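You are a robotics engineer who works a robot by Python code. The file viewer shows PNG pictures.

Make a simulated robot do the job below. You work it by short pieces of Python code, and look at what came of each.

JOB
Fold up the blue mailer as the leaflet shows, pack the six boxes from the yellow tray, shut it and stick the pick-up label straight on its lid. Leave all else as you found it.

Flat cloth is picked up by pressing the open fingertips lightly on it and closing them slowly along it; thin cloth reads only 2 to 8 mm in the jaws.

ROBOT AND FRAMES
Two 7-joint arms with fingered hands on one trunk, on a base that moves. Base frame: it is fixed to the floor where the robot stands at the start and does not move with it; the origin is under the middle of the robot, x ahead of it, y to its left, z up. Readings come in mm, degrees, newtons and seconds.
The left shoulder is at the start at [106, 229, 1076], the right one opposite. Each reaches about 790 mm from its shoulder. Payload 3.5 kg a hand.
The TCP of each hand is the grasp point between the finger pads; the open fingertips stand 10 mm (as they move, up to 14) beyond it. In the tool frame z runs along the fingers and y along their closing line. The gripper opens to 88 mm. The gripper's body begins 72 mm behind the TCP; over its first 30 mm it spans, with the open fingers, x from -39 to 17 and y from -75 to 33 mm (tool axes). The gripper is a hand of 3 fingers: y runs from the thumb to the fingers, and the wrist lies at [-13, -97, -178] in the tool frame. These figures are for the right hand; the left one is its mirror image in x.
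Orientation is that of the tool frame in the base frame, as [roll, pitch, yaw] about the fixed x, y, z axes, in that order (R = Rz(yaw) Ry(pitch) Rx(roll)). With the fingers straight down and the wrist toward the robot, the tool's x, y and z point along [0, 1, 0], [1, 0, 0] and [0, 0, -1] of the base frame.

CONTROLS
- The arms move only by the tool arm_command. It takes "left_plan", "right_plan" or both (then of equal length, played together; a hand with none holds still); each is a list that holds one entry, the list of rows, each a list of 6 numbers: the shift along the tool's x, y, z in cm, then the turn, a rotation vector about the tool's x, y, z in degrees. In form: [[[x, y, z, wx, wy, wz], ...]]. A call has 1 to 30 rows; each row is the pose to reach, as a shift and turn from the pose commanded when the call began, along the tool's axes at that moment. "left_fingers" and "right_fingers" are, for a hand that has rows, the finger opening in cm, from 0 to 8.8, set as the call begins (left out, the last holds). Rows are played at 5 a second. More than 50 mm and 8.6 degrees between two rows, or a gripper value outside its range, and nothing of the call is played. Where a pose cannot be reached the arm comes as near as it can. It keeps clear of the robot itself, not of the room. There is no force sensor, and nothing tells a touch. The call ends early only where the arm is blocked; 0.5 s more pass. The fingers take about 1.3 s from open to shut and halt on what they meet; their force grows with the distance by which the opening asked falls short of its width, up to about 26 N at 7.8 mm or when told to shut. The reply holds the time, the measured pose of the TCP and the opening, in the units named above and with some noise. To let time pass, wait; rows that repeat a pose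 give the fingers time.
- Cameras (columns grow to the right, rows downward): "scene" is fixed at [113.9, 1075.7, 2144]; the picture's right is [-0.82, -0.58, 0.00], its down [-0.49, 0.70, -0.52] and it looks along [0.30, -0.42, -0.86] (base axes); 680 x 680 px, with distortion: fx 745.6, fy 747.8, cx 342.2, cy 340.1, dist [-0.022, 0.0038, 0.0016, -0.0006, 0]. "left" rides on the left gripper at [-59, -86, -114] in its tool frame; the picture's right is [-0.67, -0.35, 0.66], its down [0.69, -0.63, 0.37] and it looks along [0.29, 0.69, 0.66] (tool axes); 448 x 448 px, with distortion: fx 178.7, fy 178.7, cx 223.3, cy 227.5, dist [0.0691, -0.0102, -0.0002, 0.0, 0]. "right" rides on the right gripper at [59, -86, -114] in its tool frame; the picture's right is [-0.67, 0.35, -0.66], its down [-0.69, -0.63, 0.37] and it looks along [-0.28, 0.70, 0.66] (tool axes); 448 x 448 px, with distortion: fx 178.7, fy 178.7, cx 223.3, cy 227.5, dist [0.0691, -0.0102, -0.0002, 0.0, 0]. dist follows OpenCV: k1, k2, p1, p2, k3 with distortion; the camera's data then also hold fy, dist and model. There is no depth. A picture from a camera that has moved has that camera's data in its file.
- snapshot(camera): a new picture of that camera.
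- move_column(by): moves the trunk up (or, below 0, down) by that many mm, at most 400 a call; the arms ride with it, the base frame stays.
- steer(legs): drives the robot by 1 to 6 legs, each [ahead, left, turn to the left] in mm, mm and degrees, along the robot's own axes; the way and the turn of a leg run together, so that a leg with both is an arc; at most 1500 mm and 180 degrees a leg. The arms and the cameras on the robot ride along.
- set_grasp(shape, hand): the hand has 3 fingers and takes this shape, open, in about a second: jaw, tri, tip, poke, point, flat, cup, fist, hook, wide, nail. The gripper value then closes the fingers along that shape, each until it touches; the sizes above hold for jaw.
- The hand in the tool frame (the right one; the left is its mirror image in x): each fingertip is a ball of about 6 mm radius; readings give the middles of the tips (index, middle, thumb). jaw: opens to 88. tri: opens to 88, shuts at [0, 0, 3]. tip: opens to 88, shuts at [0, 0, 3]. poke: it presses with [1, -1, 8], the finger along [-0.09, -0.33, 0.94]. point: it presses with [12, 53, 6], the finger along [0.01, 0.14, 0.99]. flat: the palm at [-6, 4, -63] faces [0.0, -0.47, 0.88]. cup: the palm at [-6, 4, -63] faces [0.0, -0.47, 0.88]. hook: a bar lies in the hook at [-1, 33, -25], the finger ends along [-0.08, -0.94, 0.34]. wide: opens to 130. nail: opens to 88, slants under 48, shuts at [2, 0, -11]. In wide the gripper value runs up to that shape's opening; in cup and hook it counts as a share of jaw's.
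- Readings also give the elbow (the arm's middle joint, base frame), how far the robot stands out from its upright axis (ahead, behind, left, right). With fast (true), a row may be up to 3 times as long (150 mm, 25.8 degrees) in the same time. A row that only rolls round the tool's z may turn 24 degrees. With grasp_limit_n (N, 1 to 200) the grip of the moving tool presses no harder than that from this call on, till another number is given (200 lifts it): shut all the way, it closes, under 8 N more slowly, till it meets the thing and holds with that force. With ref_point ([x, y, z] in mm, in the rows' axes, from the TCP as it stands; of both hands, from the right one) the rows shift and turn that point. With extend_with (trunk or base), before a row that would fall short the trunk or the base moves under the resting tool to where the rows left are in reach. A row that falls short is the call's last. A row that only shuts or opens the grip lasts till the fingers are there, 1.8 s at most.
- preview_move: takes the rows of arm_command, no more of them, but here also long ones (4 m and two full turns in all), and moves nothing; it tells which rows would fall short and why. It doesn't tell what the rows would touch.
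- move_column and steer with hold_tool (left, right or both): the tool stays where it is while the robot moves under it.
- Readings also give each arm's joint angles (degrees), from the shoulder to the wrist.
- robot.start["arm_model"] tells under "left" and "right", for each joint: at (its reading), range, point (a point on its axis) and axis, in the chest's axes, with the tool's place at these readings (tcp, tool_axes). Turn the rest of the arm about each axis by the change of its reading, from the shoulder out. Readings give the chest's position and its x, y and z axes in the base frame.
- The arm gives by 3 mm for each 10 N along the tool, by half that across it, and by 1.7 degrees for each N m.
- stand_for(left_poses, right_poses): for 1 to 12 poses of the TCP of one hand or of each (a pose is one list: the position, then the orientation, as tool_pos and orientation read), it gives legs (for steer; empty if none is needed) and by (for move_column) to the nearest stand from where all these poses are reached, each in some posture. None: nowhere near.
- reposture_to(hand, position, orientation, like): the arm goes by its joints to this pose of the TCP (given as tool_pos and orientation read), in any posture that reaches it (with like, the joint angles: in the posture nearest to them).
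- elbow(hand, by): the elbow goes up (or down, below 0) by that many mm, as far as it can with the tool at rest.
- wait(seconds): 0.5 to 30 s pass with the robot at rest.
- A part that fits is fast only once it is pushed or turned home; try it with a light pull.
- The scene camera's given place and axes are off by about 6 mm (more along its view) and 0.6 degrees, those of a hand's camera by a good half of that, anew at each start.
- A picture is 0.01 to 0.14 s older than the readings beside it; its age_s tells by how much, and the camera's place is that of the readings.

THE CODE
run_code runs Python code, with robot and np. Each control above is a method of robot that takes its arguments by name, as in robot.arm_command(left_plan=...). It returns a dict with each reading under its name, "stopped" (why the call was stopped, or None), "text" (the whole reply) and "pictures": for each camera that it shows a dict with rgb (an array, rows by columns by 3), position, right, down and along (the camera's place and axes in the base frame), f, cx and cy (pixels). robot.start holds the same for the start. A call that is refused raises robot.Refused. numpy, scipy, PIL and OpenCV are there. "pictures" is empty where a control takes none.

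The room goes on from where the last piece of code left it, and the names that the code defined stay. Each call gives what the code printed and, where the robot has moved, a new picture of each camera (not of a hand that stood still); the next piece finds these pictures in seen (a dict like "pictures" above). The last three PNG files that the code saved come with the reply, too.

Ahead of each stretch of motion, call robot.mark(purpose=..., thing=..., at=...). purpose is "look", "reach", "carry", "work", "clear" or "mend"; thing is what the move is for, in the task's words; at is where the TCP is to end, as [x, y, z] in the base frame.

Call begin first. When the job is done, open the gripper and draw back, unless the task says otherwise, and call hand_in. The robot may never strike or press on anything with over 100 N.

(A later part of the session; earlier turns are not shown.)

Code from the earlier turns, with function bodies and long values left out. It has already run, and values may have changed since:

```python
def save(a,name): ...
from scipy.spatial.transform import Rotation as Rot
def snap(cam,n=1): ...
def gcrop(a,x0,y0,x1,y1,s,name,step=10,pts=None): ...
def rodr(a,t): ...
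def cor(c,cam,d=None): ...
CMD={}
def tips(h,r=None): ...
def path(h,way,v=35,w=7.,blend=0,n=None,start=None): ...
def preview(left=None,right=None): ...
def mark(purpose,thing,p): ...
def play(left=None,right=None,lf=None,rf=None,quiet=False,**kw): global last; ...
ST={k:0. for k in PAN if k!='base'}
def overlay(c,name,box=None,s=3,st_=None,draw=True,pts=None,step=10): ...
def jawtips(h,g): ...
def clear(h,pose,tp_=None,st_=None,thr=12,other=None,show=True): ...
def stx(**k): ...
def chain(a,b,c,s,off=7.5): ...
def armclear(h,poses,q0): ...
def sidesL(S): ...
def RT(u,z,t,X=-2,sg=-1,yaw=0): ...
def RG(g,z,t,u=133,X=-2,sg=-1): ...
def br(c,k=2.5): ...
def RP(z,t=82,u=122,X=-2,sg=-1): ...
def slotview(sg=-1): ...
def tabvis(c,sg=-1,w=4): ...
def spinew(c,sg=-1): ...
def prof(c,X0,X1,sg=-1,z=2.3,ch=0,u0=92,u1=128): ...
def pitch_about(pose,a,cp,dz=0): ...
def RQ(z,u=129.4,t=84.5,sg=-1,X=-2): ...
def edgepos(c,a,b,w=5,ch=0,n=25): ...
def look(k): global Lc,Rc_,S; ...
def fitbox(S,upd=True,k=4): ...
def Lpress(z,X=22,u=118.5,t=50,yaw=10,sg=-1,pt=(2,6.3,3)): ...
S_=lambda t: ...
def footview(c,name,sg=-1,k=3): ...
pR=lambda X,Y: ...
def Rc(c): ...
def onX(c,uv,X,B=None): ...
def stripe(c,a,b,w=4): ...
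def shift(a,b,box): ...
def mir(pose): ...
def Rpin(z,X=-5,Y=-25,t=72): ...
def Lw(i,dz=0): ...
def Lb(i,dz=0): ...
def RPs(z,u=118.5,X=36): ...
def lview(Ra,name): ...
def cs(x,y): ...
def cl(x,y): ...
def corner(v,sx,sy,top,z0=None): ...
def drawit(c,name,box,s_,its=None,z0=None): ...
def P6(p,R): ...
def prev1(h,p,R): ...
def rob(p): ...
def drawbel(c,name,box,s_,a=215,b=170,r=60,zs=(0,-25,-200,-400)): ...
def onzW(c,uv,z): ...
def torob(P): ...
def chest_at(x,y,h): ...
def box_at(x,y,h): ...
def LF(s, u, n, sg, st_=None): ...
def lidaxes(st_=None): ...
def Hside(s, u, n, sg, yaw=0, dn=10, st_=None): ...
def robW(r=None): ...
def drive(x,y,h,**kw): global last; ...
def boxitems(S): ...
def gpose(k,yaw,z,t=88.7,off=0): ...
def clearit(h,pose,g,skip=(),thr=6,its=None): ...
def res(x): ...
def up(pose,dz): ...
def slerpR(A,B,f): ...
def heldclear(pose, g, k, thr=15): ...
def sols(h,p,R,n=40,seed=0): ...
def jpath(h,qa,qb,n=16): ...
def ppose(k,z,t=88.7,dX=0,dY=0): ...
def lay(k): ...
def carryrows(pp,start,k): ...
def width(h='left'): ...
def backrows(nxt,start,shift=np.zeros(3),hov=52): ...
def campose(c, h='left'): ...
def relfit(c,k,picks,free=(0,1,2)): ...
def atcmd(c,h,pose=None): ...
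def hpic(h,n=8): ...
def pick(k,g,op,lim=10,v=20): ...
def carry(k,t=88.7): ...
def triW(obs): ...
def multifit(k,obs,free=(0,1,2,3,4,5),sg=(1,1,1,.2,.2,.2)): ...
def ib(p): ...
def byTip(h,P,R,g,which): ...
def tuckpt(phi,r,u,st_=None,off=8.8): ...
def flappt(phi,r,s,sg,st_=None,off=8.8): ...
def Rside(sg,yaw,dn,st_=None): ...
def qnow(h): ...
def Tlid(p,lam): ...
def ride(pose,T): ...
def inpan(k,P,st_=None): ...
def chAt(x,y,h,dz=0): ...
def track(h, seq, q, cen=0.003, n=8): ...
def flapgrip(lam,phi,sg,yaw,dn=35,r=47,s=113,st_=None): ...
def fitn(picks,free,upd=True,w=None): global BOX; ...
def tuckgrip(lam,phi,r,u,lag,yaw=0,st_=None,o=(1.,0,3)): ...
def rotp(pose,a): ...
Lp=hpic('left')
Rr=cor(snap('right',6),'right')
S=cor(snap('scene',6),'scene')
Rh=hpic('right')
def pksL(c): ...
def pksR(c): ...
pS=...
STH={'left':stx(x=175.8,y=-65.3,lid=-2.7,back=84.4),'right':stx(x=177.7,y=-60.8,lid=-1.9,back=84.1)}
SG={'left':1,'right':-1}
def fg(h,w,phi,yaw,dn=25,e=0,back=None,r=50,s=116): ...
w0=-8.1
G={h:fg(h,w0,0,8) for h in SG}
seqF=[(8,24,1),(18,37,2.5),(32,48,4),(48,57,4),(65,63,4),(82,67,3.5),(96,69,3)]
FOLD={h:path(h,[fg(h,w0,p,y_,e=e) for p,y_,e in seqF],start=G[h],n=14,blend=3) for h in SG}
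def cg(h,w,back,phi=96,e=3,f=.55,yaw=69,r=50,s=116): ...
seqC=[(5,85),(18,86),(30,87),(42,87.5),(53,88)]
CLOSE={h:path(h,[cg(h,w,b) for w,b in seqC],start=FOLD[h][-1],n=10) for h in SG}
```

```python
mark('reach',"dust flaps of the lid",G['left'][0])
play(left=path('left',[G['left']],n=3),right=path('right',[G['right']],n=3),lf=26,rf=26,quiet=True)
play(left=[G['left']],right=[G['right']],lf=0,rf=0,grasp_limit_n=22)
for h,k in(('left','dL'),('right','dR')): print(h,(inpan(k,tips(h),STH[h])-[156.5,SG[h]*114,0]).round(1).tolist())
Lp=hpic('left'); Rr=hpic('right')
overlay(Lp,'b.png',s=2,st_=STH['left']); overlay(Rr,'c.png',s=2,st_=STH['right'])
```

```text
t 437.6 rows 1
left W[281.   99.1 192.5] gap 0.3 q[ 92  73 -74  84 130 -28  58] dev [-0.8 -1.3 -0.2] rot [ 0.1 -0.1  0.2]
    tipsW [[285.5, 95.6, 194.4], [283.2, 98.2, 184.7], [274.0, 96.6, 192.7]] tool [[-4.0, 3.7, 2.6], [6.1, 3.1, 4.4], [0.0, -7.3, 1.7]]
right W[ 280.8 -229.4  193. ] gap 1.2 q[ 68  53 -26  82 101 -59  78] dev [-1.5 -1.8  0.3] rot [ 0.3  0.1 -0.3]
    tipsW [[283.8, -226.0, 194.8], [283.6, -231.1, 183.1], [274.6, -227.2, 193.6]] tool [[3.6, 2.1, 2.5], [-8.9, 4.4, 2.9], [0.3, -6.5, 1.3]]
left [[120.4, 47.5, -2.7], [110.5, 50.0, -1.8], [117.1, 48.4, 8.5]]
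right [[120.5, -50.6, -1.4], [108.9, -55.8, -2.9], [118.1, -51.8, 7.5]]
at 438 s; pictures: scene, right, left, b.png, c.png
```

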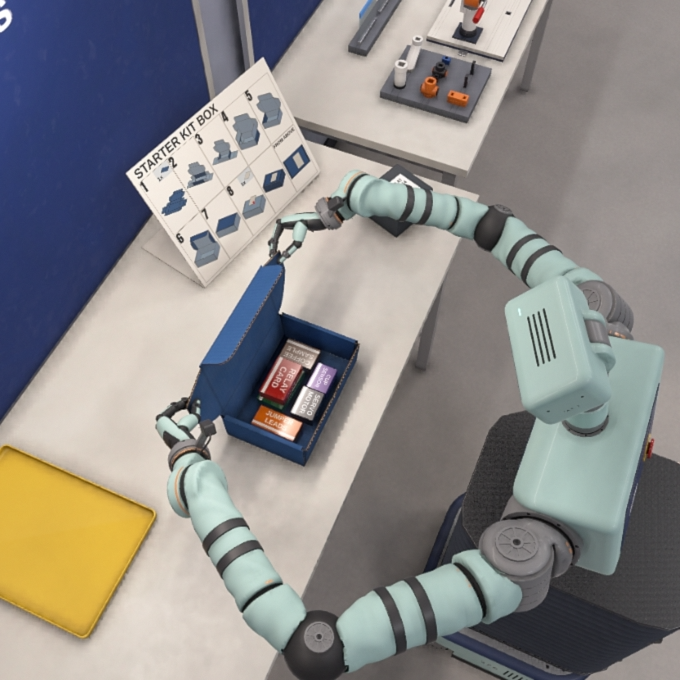

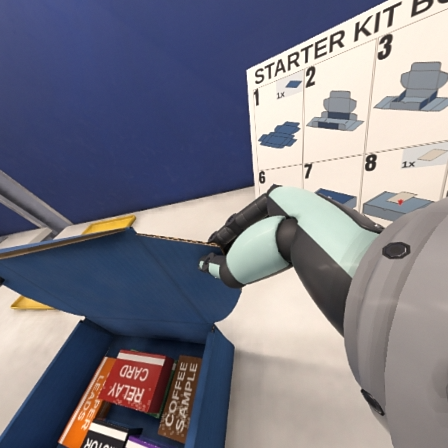

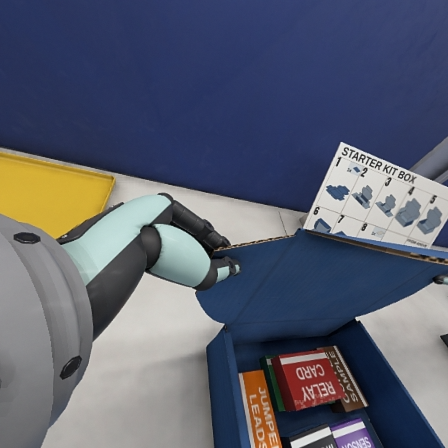

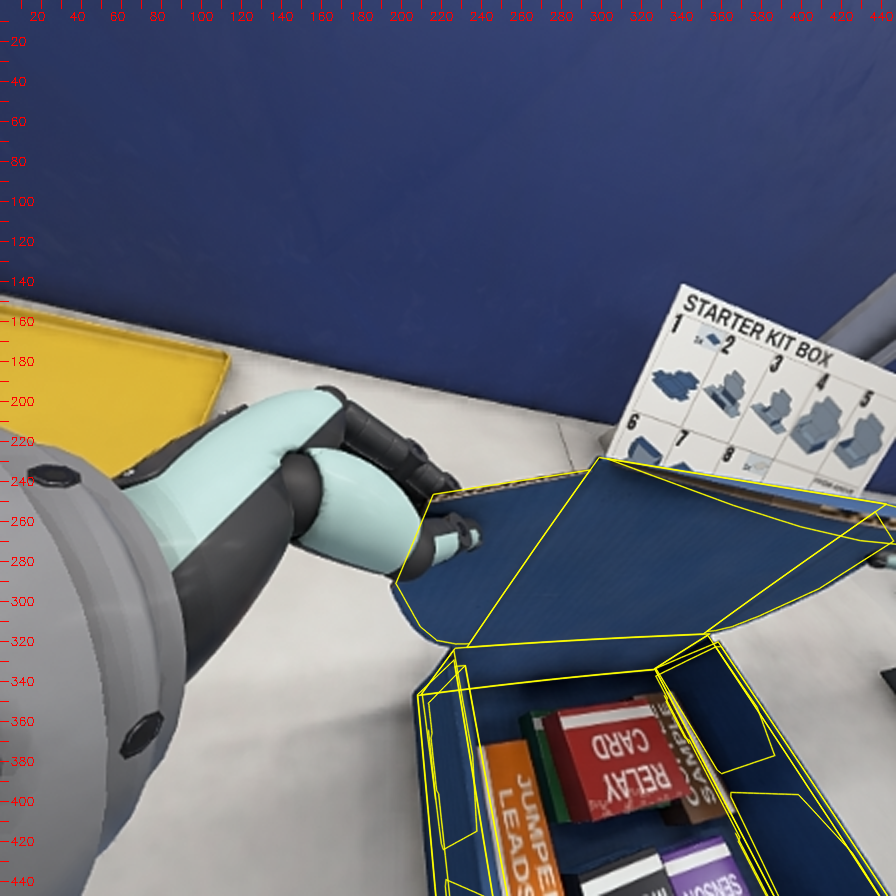

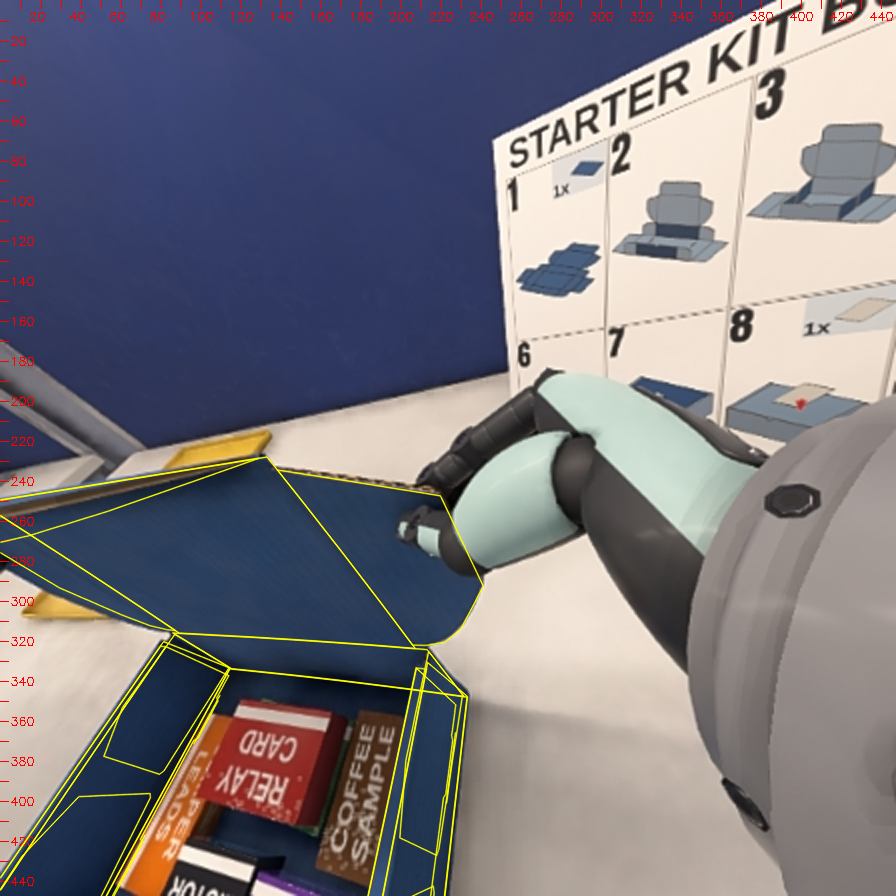

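```python
def steps(r,st): 
    a=[st]+list(r); return max(np.linalg.norm(q[0]-p[0]) for p,q in zip(a,a[1:])).round(1),max(np.degrees(Rot.from_matrix(q[1]@p[1].T).magnitude()) for p,q in zip(a,a[1:])).round(1)
F1={h:path(h,[fg(h,w0,p,y_,e=e) for p,y_,e in seqF[:4]],n=9,blend=3) for h in SG}
print(steps(F1['left'],CMD['left']))
mark('work',"dust flaps of the lid",F1['left'][-1][0])
play(left=F1['left'],right=F1['right'])
for h in SG: STH[h].update(dL=48,dR=48,tuck=63)
ST.update(dL=48,dR=48,tuck=63)
Lp=hpic('left'); Rr=hpic('right'); S=cor(snap('scene',4),'scene')
overlay(S,'a.png',(150,220,400,490),3.6); overlay(Lp,'b.png',s=2,st_=STH['left']); overlay(Rr,'c.png',s=2,st_=STH['right'])
```

```text
(np.float64(8.4), np.float64(6.5))
t 440.0 rows 9
left W[242.2  79.  201.4] gap 0.3 q[  73   50  -37  114   58 -112  173] dev [-1.1 -0.   3.2] rot [ 0.4 -0.3  0.3]
    tipsW [[248.0, 79.9, 203.1], [241.2, 82.5, 190.9], [240.6, 72.9, 200.3]] tool [[-4.0, 3.7, 2.6], [10.2, 3.1, 3.1], [0.2, -6.0, 2.4]]
right W[ 242.6 -211.8  199.7] gap 1.7 q[  70   44  -32  112   54 -114  169] dev [-1.5 -6.   1.5] rot [ 0.2 -0.8 -0.4]
    tipsW [[249.6, -211.4, 202.6], [242.8, -216.5, 191.6], [240.3, -205.8, 200.9]] tool [[5.9, 3.1, 3.6], [-7.8, 4.6, 2.0], [1.3, -6.4, 0.7]]
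at 440 s; pictures: scene, right, left, a.png, b.png, c.png
```

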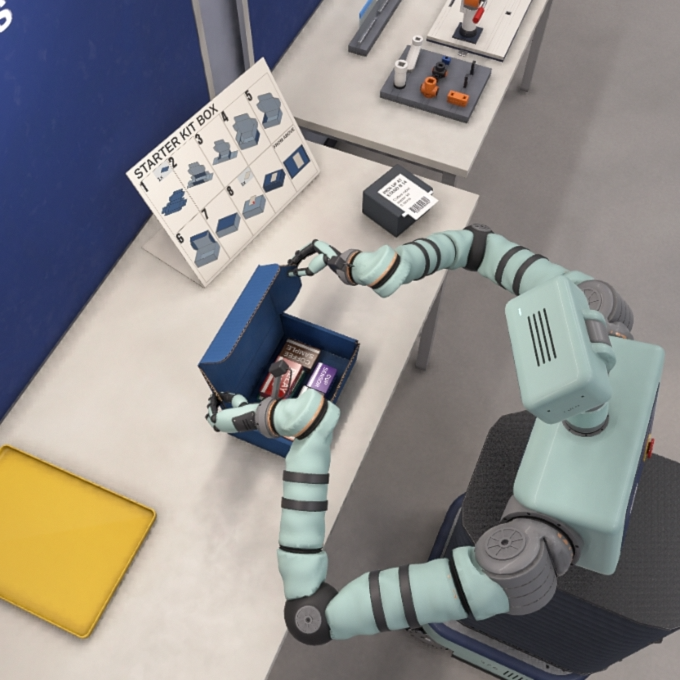

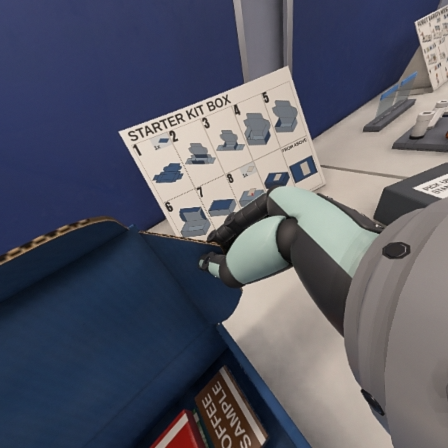

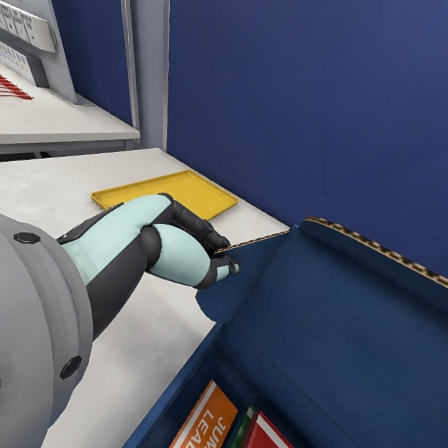

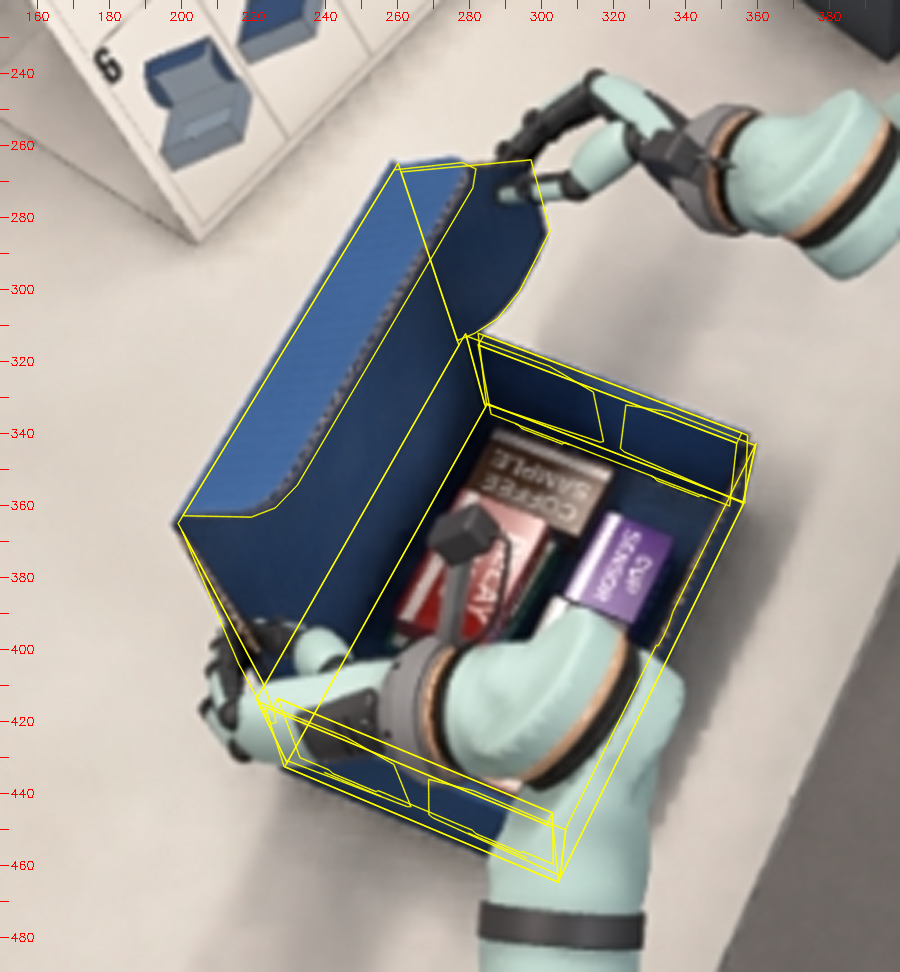

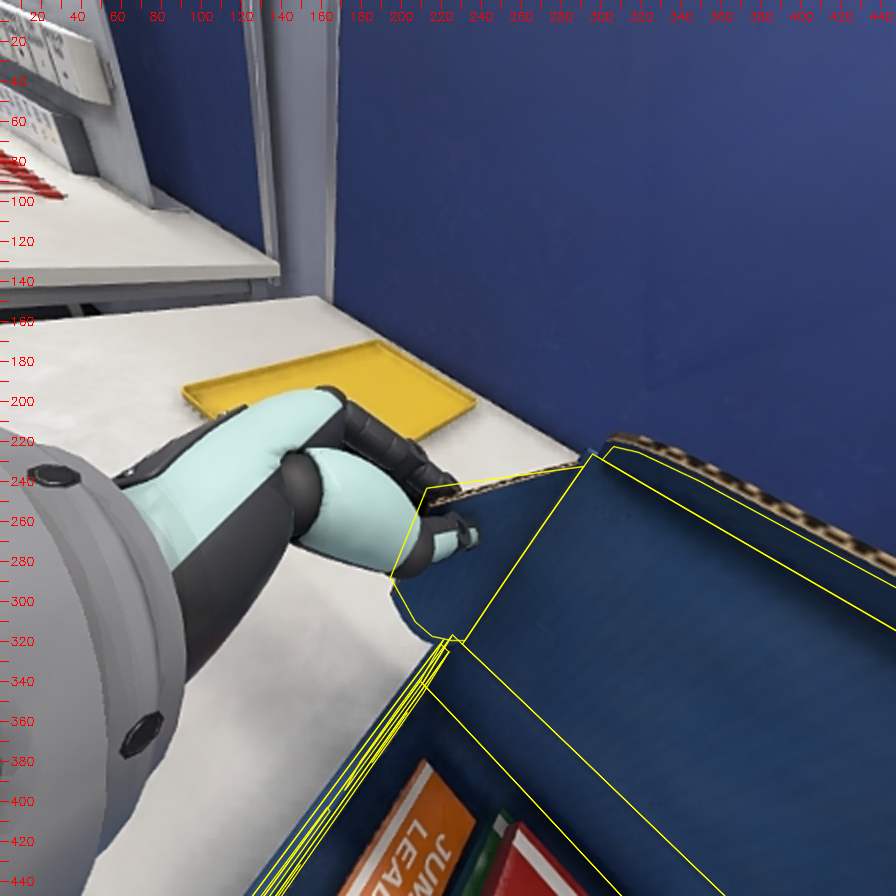

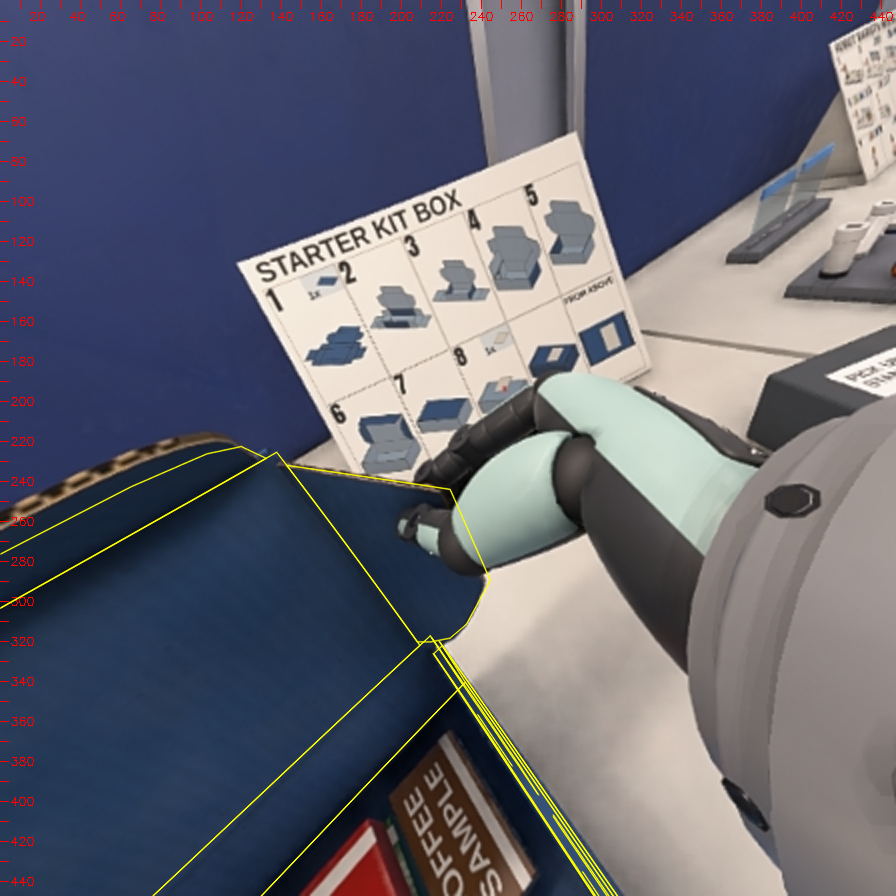

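```python
F2={h:path(h,[fg(h,w0,p,y_,e=e) for p,y_,e in [(65,63,4),(82,67,3),(95,69,2)]],n=6,blend=3) for h in SG}
CL={h:path(h,[cg(h,w,b,95,2) for w,b in seqC],start=F2[h][-1],n=10) for h in SG}
print(steps(F2['left'],CMD['left']))
assert 'every row' in preview(left=F2['left']+CL['left'],right=F2['right']+CL['right'])
mark('work',"dust flaps of the lid",F2['left'][-1][0])
play(left=F2['left'],right=F2['right'])
for h in SG: STH[h].update(dL=95,dR=95,tuck=59)
ST.update(dL=95,dR=95,tuck=59)
Lp=hpic('left'); Rr=hpic('right'); S=cor(snap('scene',4),'scene')
overlay(S,'a.png',(150,220,400,490),3.6); overlay(br(Lp,1.8),'b.png',s=2,st_=STH['left']); overlay(br(Rr,1.8),'c.png',s=2,st_=STH['right'])
```

```text
(np.float64(9.2), np.float64(2.7))
every row is in reach
t 441.9 rows 6
left W[230.8  45.9 202.7] gap 0.3 q[  67   20  -23  110   42 -143  173] dev [0.4 3.  2.7] rot [ 0.9 -0.5  1.3]
    tipsW [[237.0, 48.8, 203.9], [229.1, 49.4, 192.3], [231.3, 39.2, 202.8]] tool [[-3.8, 4.8, 3.3], [10.2, 3.1, 3.1], [-1.4, -6.1, 2.3]]
right W[ 230.9 -178.1  202.3] gap 1.7 q[  69   19  -25  108   42 -141  174] dev [-0.7 -8.5  2.3] rot [-0.  -0.4 -1.6]
    tipsW [[237.9, -180.2, 205.3], [229.9, -182.9, 194.4], [231.9, -170.0, 205.2]] tool [[5.9, 4.1, 3.3], [-7.8, 4.6, 2.0], [4.1, -7.4, 1.6]]
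at 442 s; pictures: scene, right, left, a.png, b.png, c.png
```

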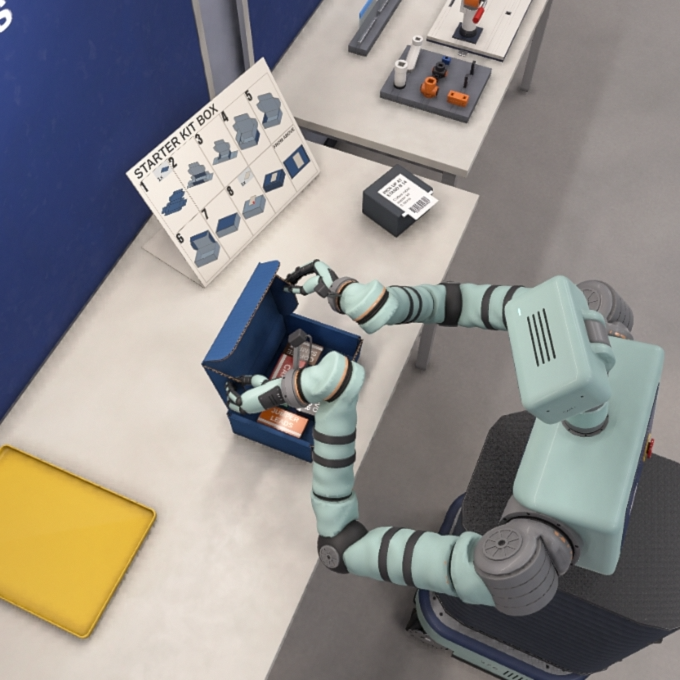

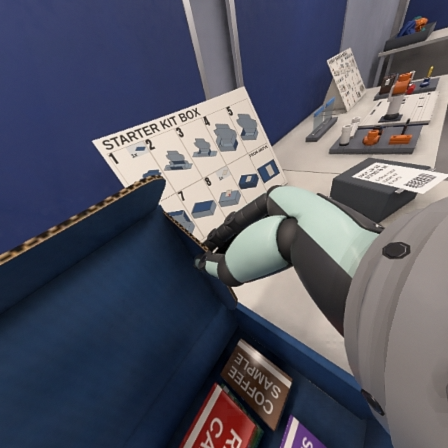

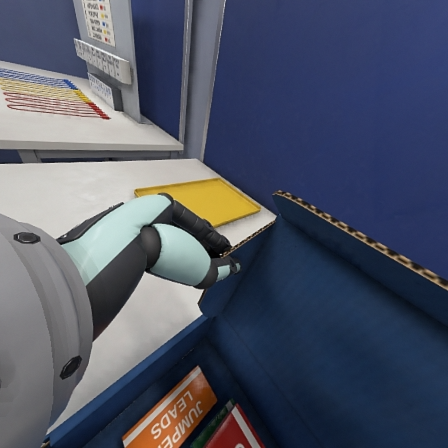

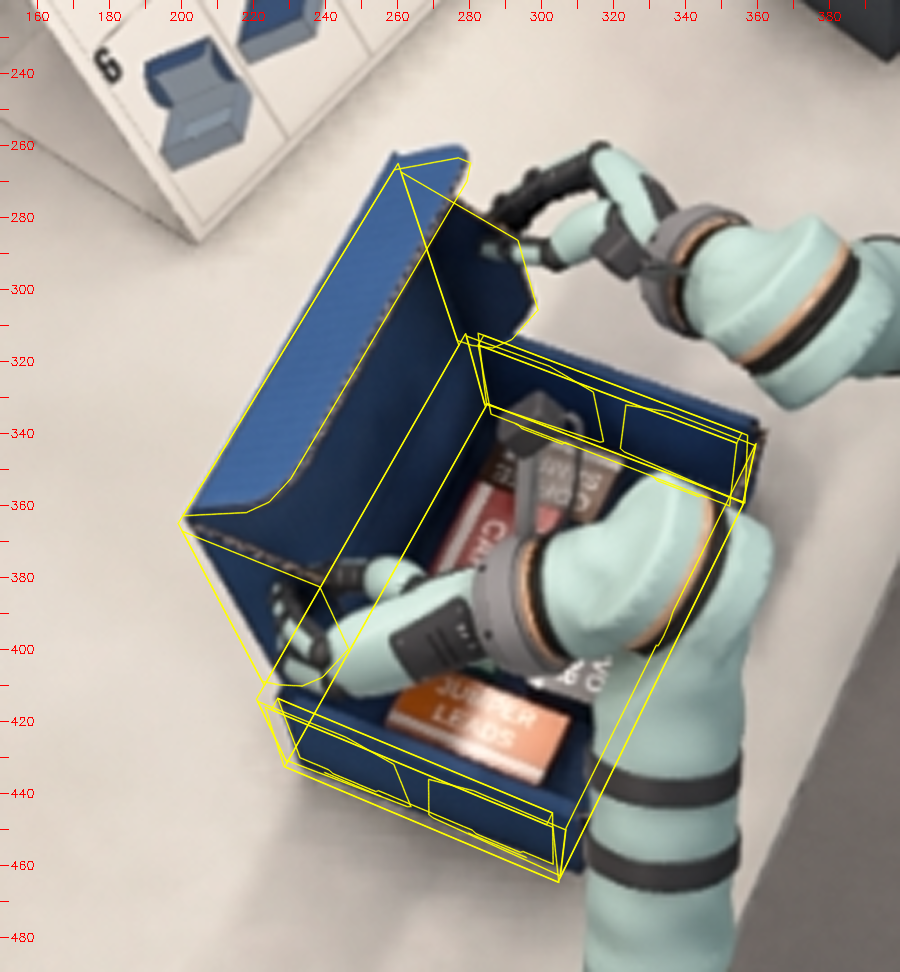

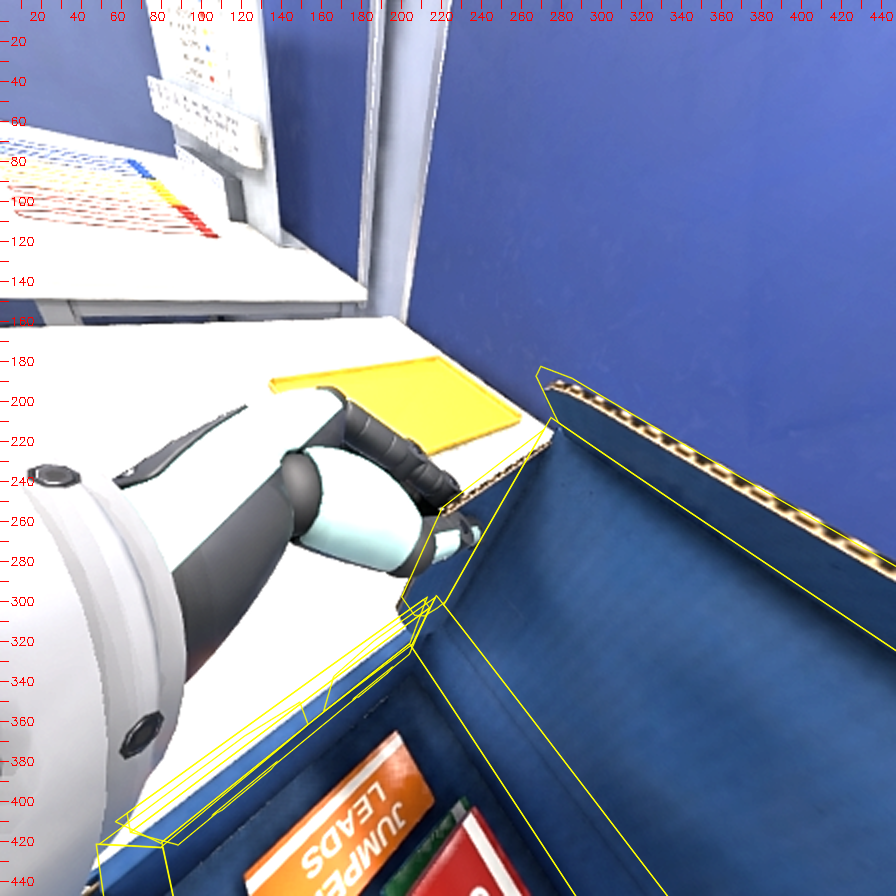

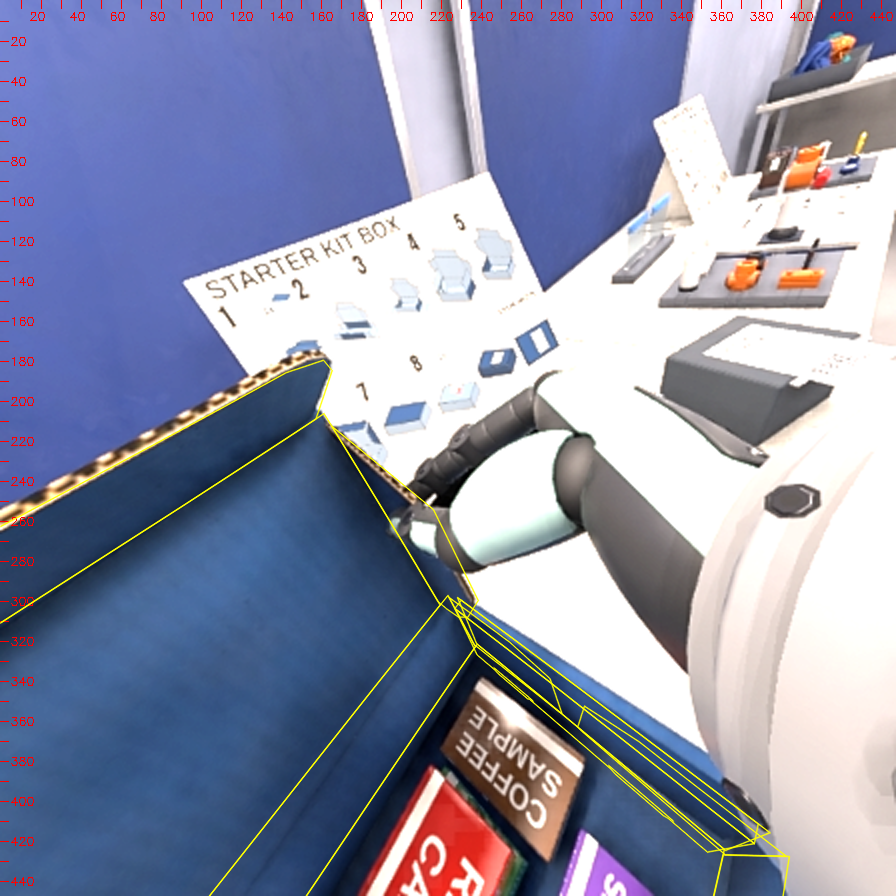

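```python
Lp=cor(snap('left',8),'left'); Rr=cor(snap('right',8),'right')
save(gcrop(br(Lp,2.6)['rgb'],170,180,310,340,6.5,'a.png'),'a.png')
save(gcrop(br(Rr,2.6)['rgb'],135,165,275,335,6,'b.png'),'b.png')
save(gcrop(br(S,1.5)['rgb'],190,250,380,475,4.5,'c.png'),'c.png')
```

```text
at 442 s; pictures: a.png, b.png, c.png
```

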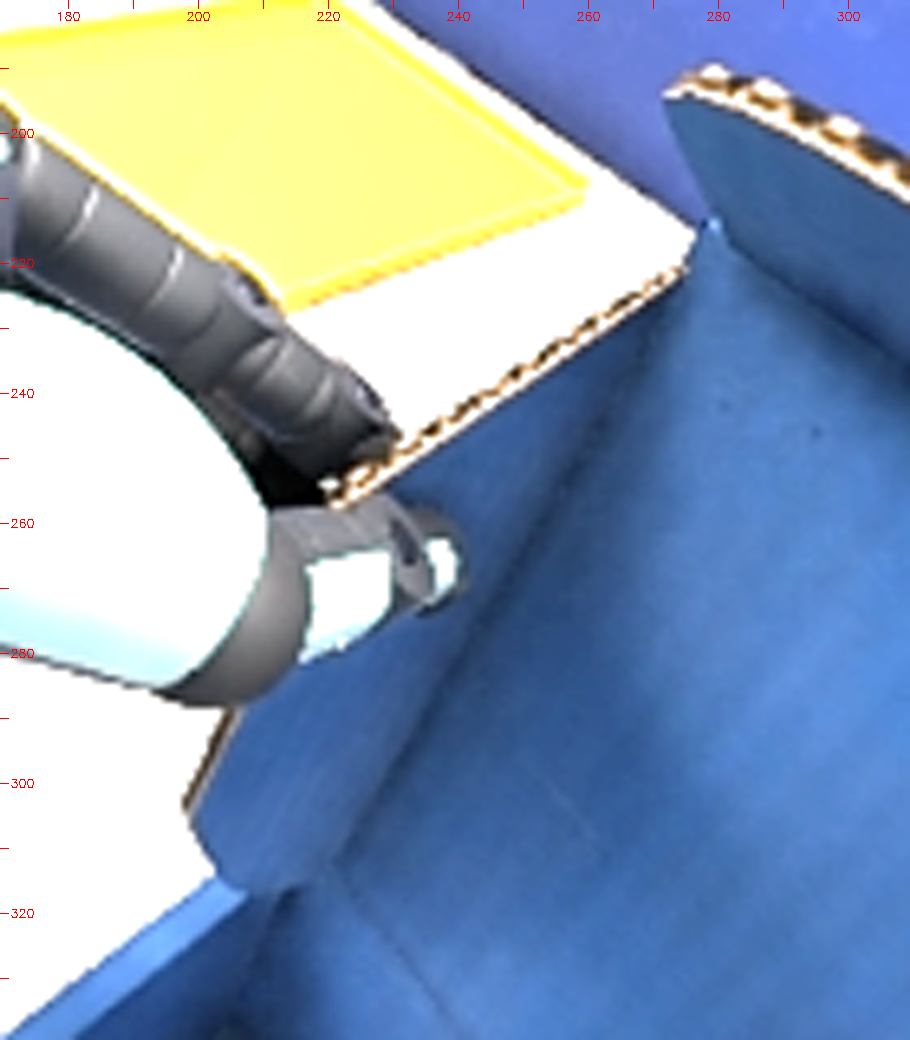

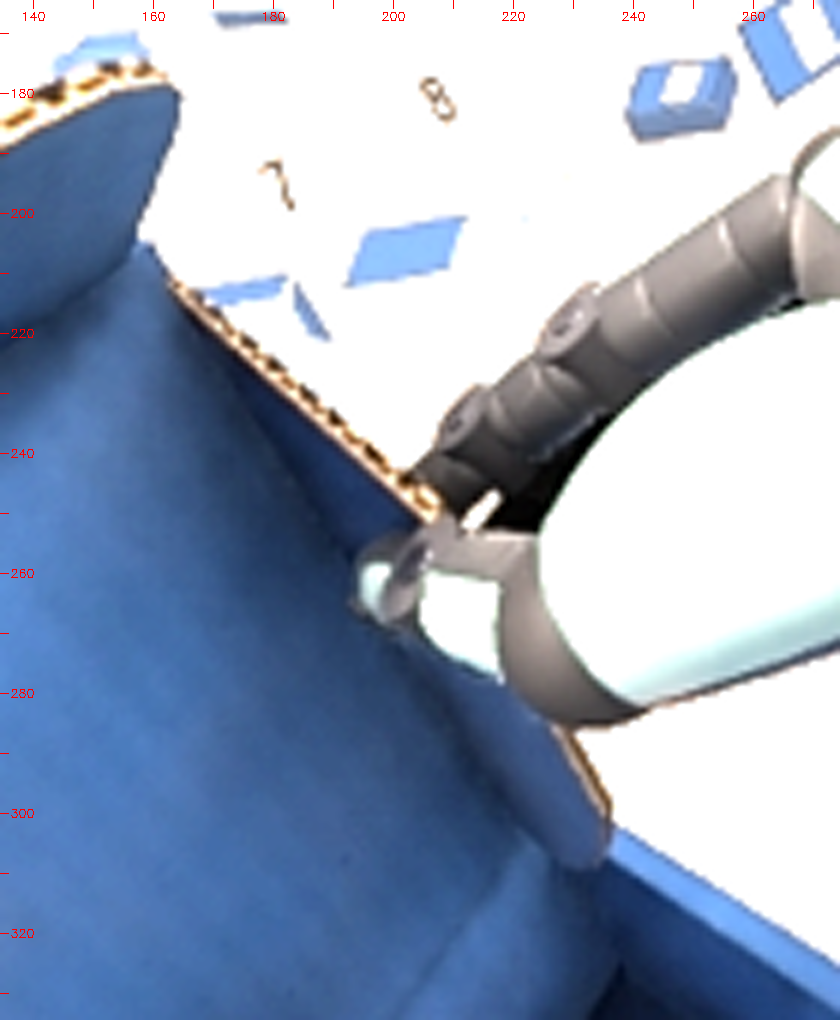

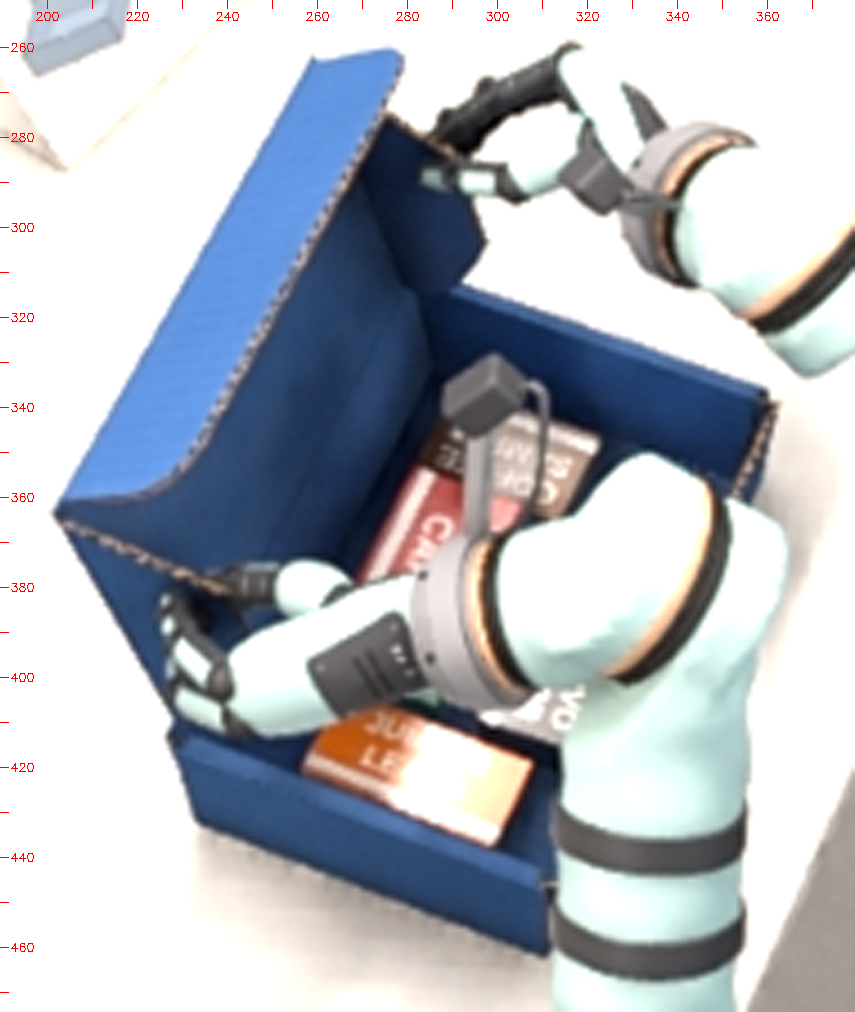

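```python
pL=[(Lp,'dL',(286,180),1.5,(222,258)),(Lp,'dL',(226,180),1.5,(199,305)),(Lp,'lid',(309,112.5),1.5,(275,222)),(Lp,'lid',(316,109.5),1.5,(281.5,217)),(Lp,'lid',(158,112.5),1.5,(220,313))]
pR=[(Rr,'dR',(286,-180),1.5,(207.5,253)),(Rr,'dR',(226,-180),1.5,(235,302)),(Rr,'lid',(309,-112.5),1.5,(163,213)),(Rr,'lid',(316,-109.5),1.5,(156.5,206)),(Rr,'lid',(158,-112.5),1.5,(223,305))]
pS=[(S,'base',(81.5,125),-1.5,(233,432)),(S,'base',(-81.5,125),-1.5,(310.5,462)),(S,'front',(-156.5,-122.5),-1,(362.5,338.5)),(S,'lid',(316,114),-1.5,(201.5,363.5)),(S,'lid',(316,-114),-1.5,(259,262.5)),(S,'dR',(226,-180),0,(297.5,303)),(S,'back',(156.5,122.5),-1.5,(226.5,412.5))]
fitn(pS,['x','y','th','lid','back','dR'],upd=False)
fitn(pL+pR+pS,['x','y','th','lid','back','dL','dR'],upd=False)
fitn(pL+pR+pS,['x','y','z','roll','th','lid','back','dL','dR'],upd=False)
fitn(pL+pR+pS,['x','y','th','lid','back','dL','dR'])
fitn(pL,['x','y','z','dL'],upd=False); fitn(pR,['x','y','z','dR'],upd=False)
for h in SG: print(h,(inpan('lid',tips(h))-[156.5,0,0]).round(1).tolist())
overlay(br(Lp,1.8),'b.png',s=2); overlay(br(Rr,1.8),'c.png',s=2); overlay(S,'a.png',(150,220,400,490),3.6)
```

```text
{'x': 172.6, 'y': -71.3, 'th': 1.4, 'lid': -6.4, 'back': 86.2, 'dR': 98.6} [[0.9, -0.3], [0.1, -0.8], [-0.5, 0.1], [-0.3, -0.2], [-0.4, -0.1], [2.5, 0.9], [-0.6, 0.5]]
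{'x': 172.5, 'y': -72.1, 'th': 1.0, 'lid': -8.3, 'back': 87.2, 'dL': 91.6, 'dR': 100.3} [[0.1, -0.2], [-0.3, 0.3], [-0.1, 0.2], [-0.3, 0.9], [-0.1, -0.3], [0.0, 1.0], [0.3, -0.6], [-0.6, 0.8], [-0.9, 3.4], [-0.7, -0.6], [0.8, -1.4], [-0.4, -1.1], [0.2, 0.2], [-0.9, -1.6], [0.1, -0.9], [2.6, 1.3], [0.3, -0.3]]
{'x': 172.4, 'y': -71.6, 'z': 0.8, 'roll': 0.2, 'th': 1.2, 'lid': -8.2, 'back': 87.2, 'dL': 91.7, 'dR': 100.5} [[0.2, -0.2], [-0.4, 0.3], [0.1, -0.3], [0.0, 0.4], [-0.3, -0.7], [0.1, 0.9], [0.2, -0.5], [-0.5, 0.7], [-0.7, 3.3], [-0.9, -0.4], [0.8, -1.1], [-0.2, -1.1], [0.1, 0.1], [-0.4, -2.0], [0.2, -1.0], [2.5, 1.3], [0.4, -0.2]]
{'x': 172.5, 'y': -72.1, 'th': 1.0, 'lid': -8.3, 'back': 87.2, 'dL': 91.6, 'dR': 100.3} [[0.1, -0.2], [-0.3, 0.3], [-0.1, 0.2], [-0.3, 0.9], [-0.1, -0.3], [0.0, 1.0], [0.3, -0.6], [-0.6, 0.8], [-0.9, 3.4], [-0.7, -0.6], [0.8, -1.4], [-0.4, -1.1], [0.2, 0.2], [-0.9, -1.6], [0.1, -0.9], [2.6, 1.3], [0.3, -0.3]]
{'x': 172.2, 'y': -72.3, 'z': 0.7, 'dL': 91.7} [[0.2, -0.4], [-0.3, 0.3], [0.1, -0.2], [-0.0, 0.5], [-0.1, -0.3]]
{'x': 170.8, 'y': -72.8, 'z': 2.2, 'dR': 101.6} [[-0.2, 0.5], [0.6, -0.2], [-0.1, -1.1], [-0.5, 1.4], [0.2, -1.1]]
left [[122.1, 119.7, 42.8], [109.1, 120.5, 48.3], [119.8, 110.2, 48.3]]
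right [[122.8, -109.2, 46.2], [110.5, -111.8, 52.0], [121.6, -99.0, 51.9]]
at 442 s; pictures: b.png, c.png, a.png
```

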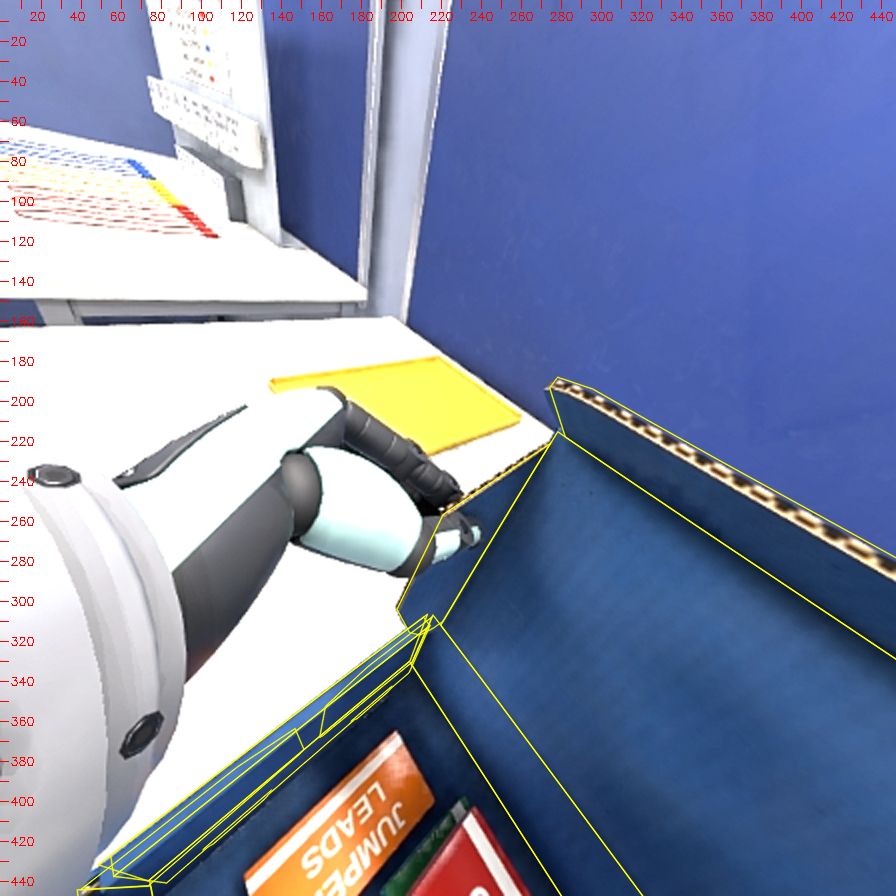

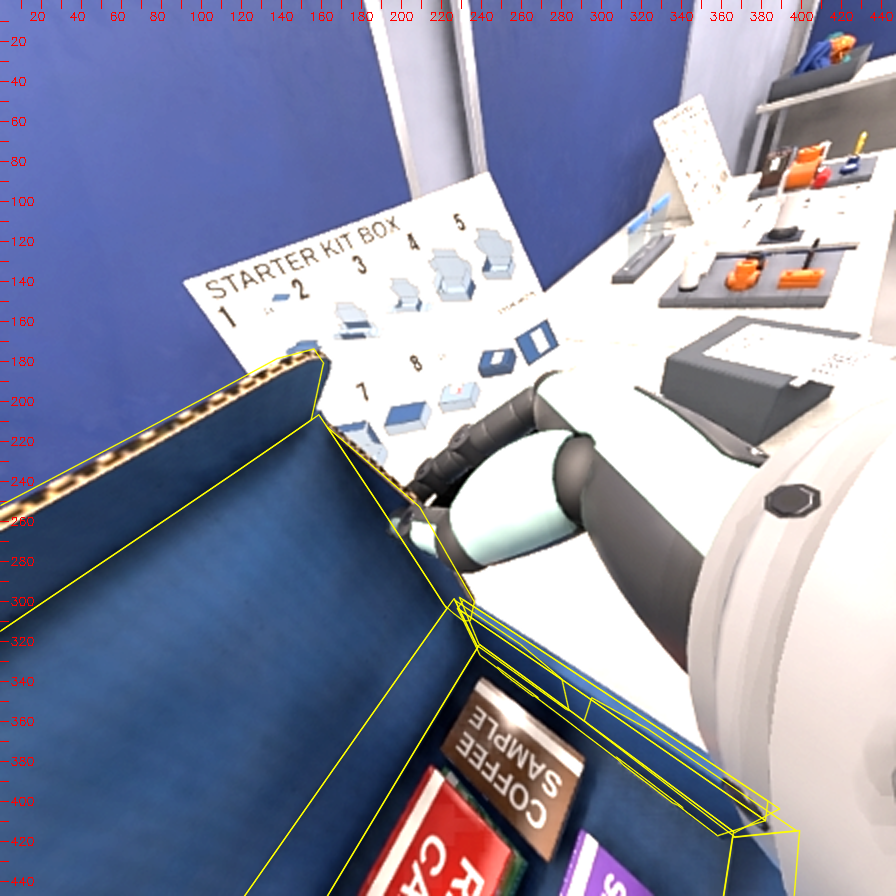

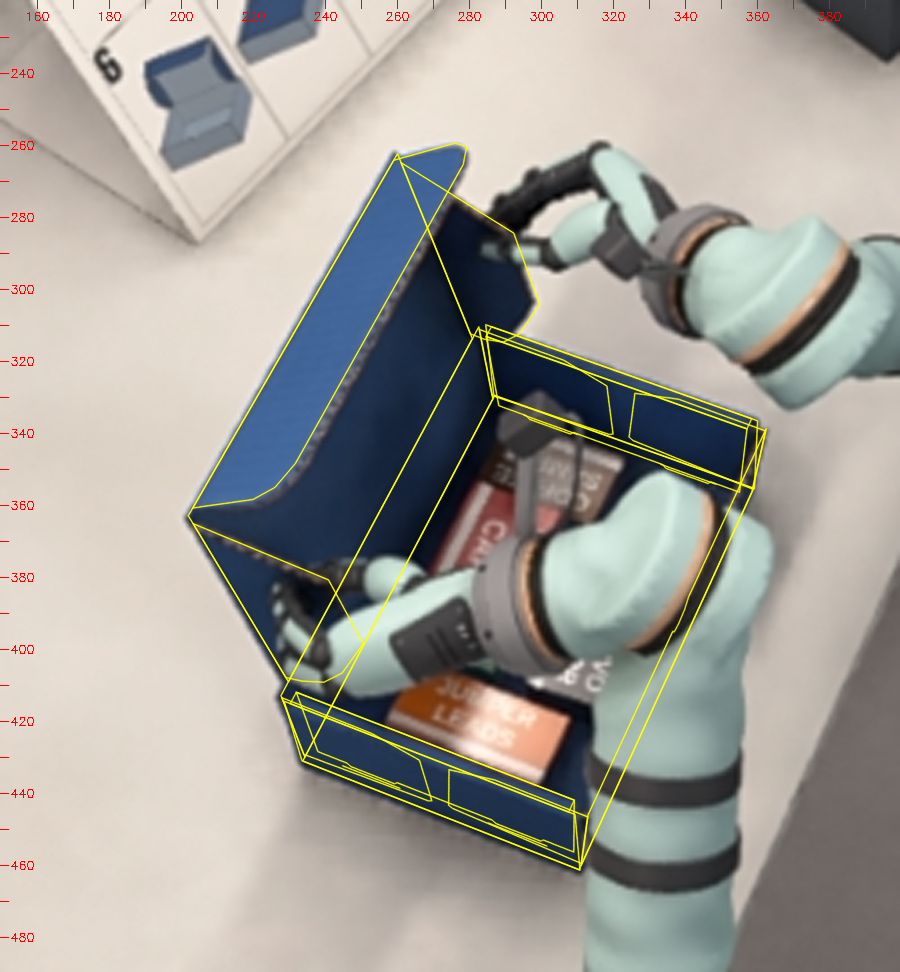

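```python
HP=LF(0,0,0,1); eu=lidaxes()[1]; wA=ST['lid']-(90-ST['back']); print(HP,eu,wA)
C0={h:CMD[h] for h in SG}
def cl(h,w,e=2.2,f=.55,dx=0):
    o=np.array([SG[h]*1.,-1,2.5]); P=C0[h][0]+C0[h][1]@o; d=np.radians(w-wA)
    P=HP+rodr(eu,-d)@(P-HP)-e*SG[h]*eu+[dx,0,0]; R=rodr(eu,-f*d)@C0[h][1]; return P-R@o,R
ws=[-9,-4,3,11,19,26,31,34]
CL={h:[cl(h,w,dx=-2*min(1,(w+11)/30)) for w in ws] for h in SG}
print(steps(CL['left'],CMD['left']),CL['left'][-1][0].round(1),cl('left',54,dx=-2)[0].round(1))
assert 'every row' in preview(left=CL['left']+[cl('left',w,dx=-2) for w in (40,47,54)],right=CL['right']+[cl('right',w,dx=-2) for w in (40,47,54)])
mark('work',"mailer's lid",CL['left'][-1][0])
play(left=CL['left'],right=CL['right'])
ST.update(lid=34+1,back=89,dL=94,dR=101)
Lp=cor(snap('left',6),'left'); Rr=cor(snap('right',6),'right'); S=cor(snap('scene',4),'scene')
overlay(S,'a.png',(190,250,420,490),4); overlay(br(Lp,2.2),'b.png',s=2); overlay(br(Rr,2.2),'c.png',s=2)
```

```text
[257.7  -70.56  75.91] [-0.02  1.    0.  ] -11.067029757382398
(np.float64(18.0), np.float64(4.4)) [148.5  39.2 146.4] [130.9  38.9 106.5]
every row is in reach
t 443.9 rows 8
left W[142.8  42.5 153.4] gap 0.4 q[  44   22  -40  127   -7 -116  172] dev [-5.7  3.3  6.9] rot [ 0.1 -1.3  1.4]
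    tipsW [[149.1, 45.9, 157.1], [146.6, 46.8, 144.2], [142.8, 36.9, 151.6]] tool [[-3.7, 5.7, 4.3], [9.3, 4.2, 3.6], [0.8, -5.5, 1.9]]
right W[ 145.8 -176.4  150. ] gap 2.7 q[  44   21  -40  125   -8 -114  173] dev [-4.6 -7.6  5.5] rot [ 0.7 -1.3 -1.8]
    tipsW [[152.7, -179.7, 156.5], [149.6, -179.2, 143.3], [144.5, -168.4, 151.1]] tool [[6.7, 5.8, 4.7], [-6.5, 3.2, 3.7], [2.0, -7.9, 1.1]]
at 444 s; pictures: scene, right, left, a.png, b.png, c.png
```

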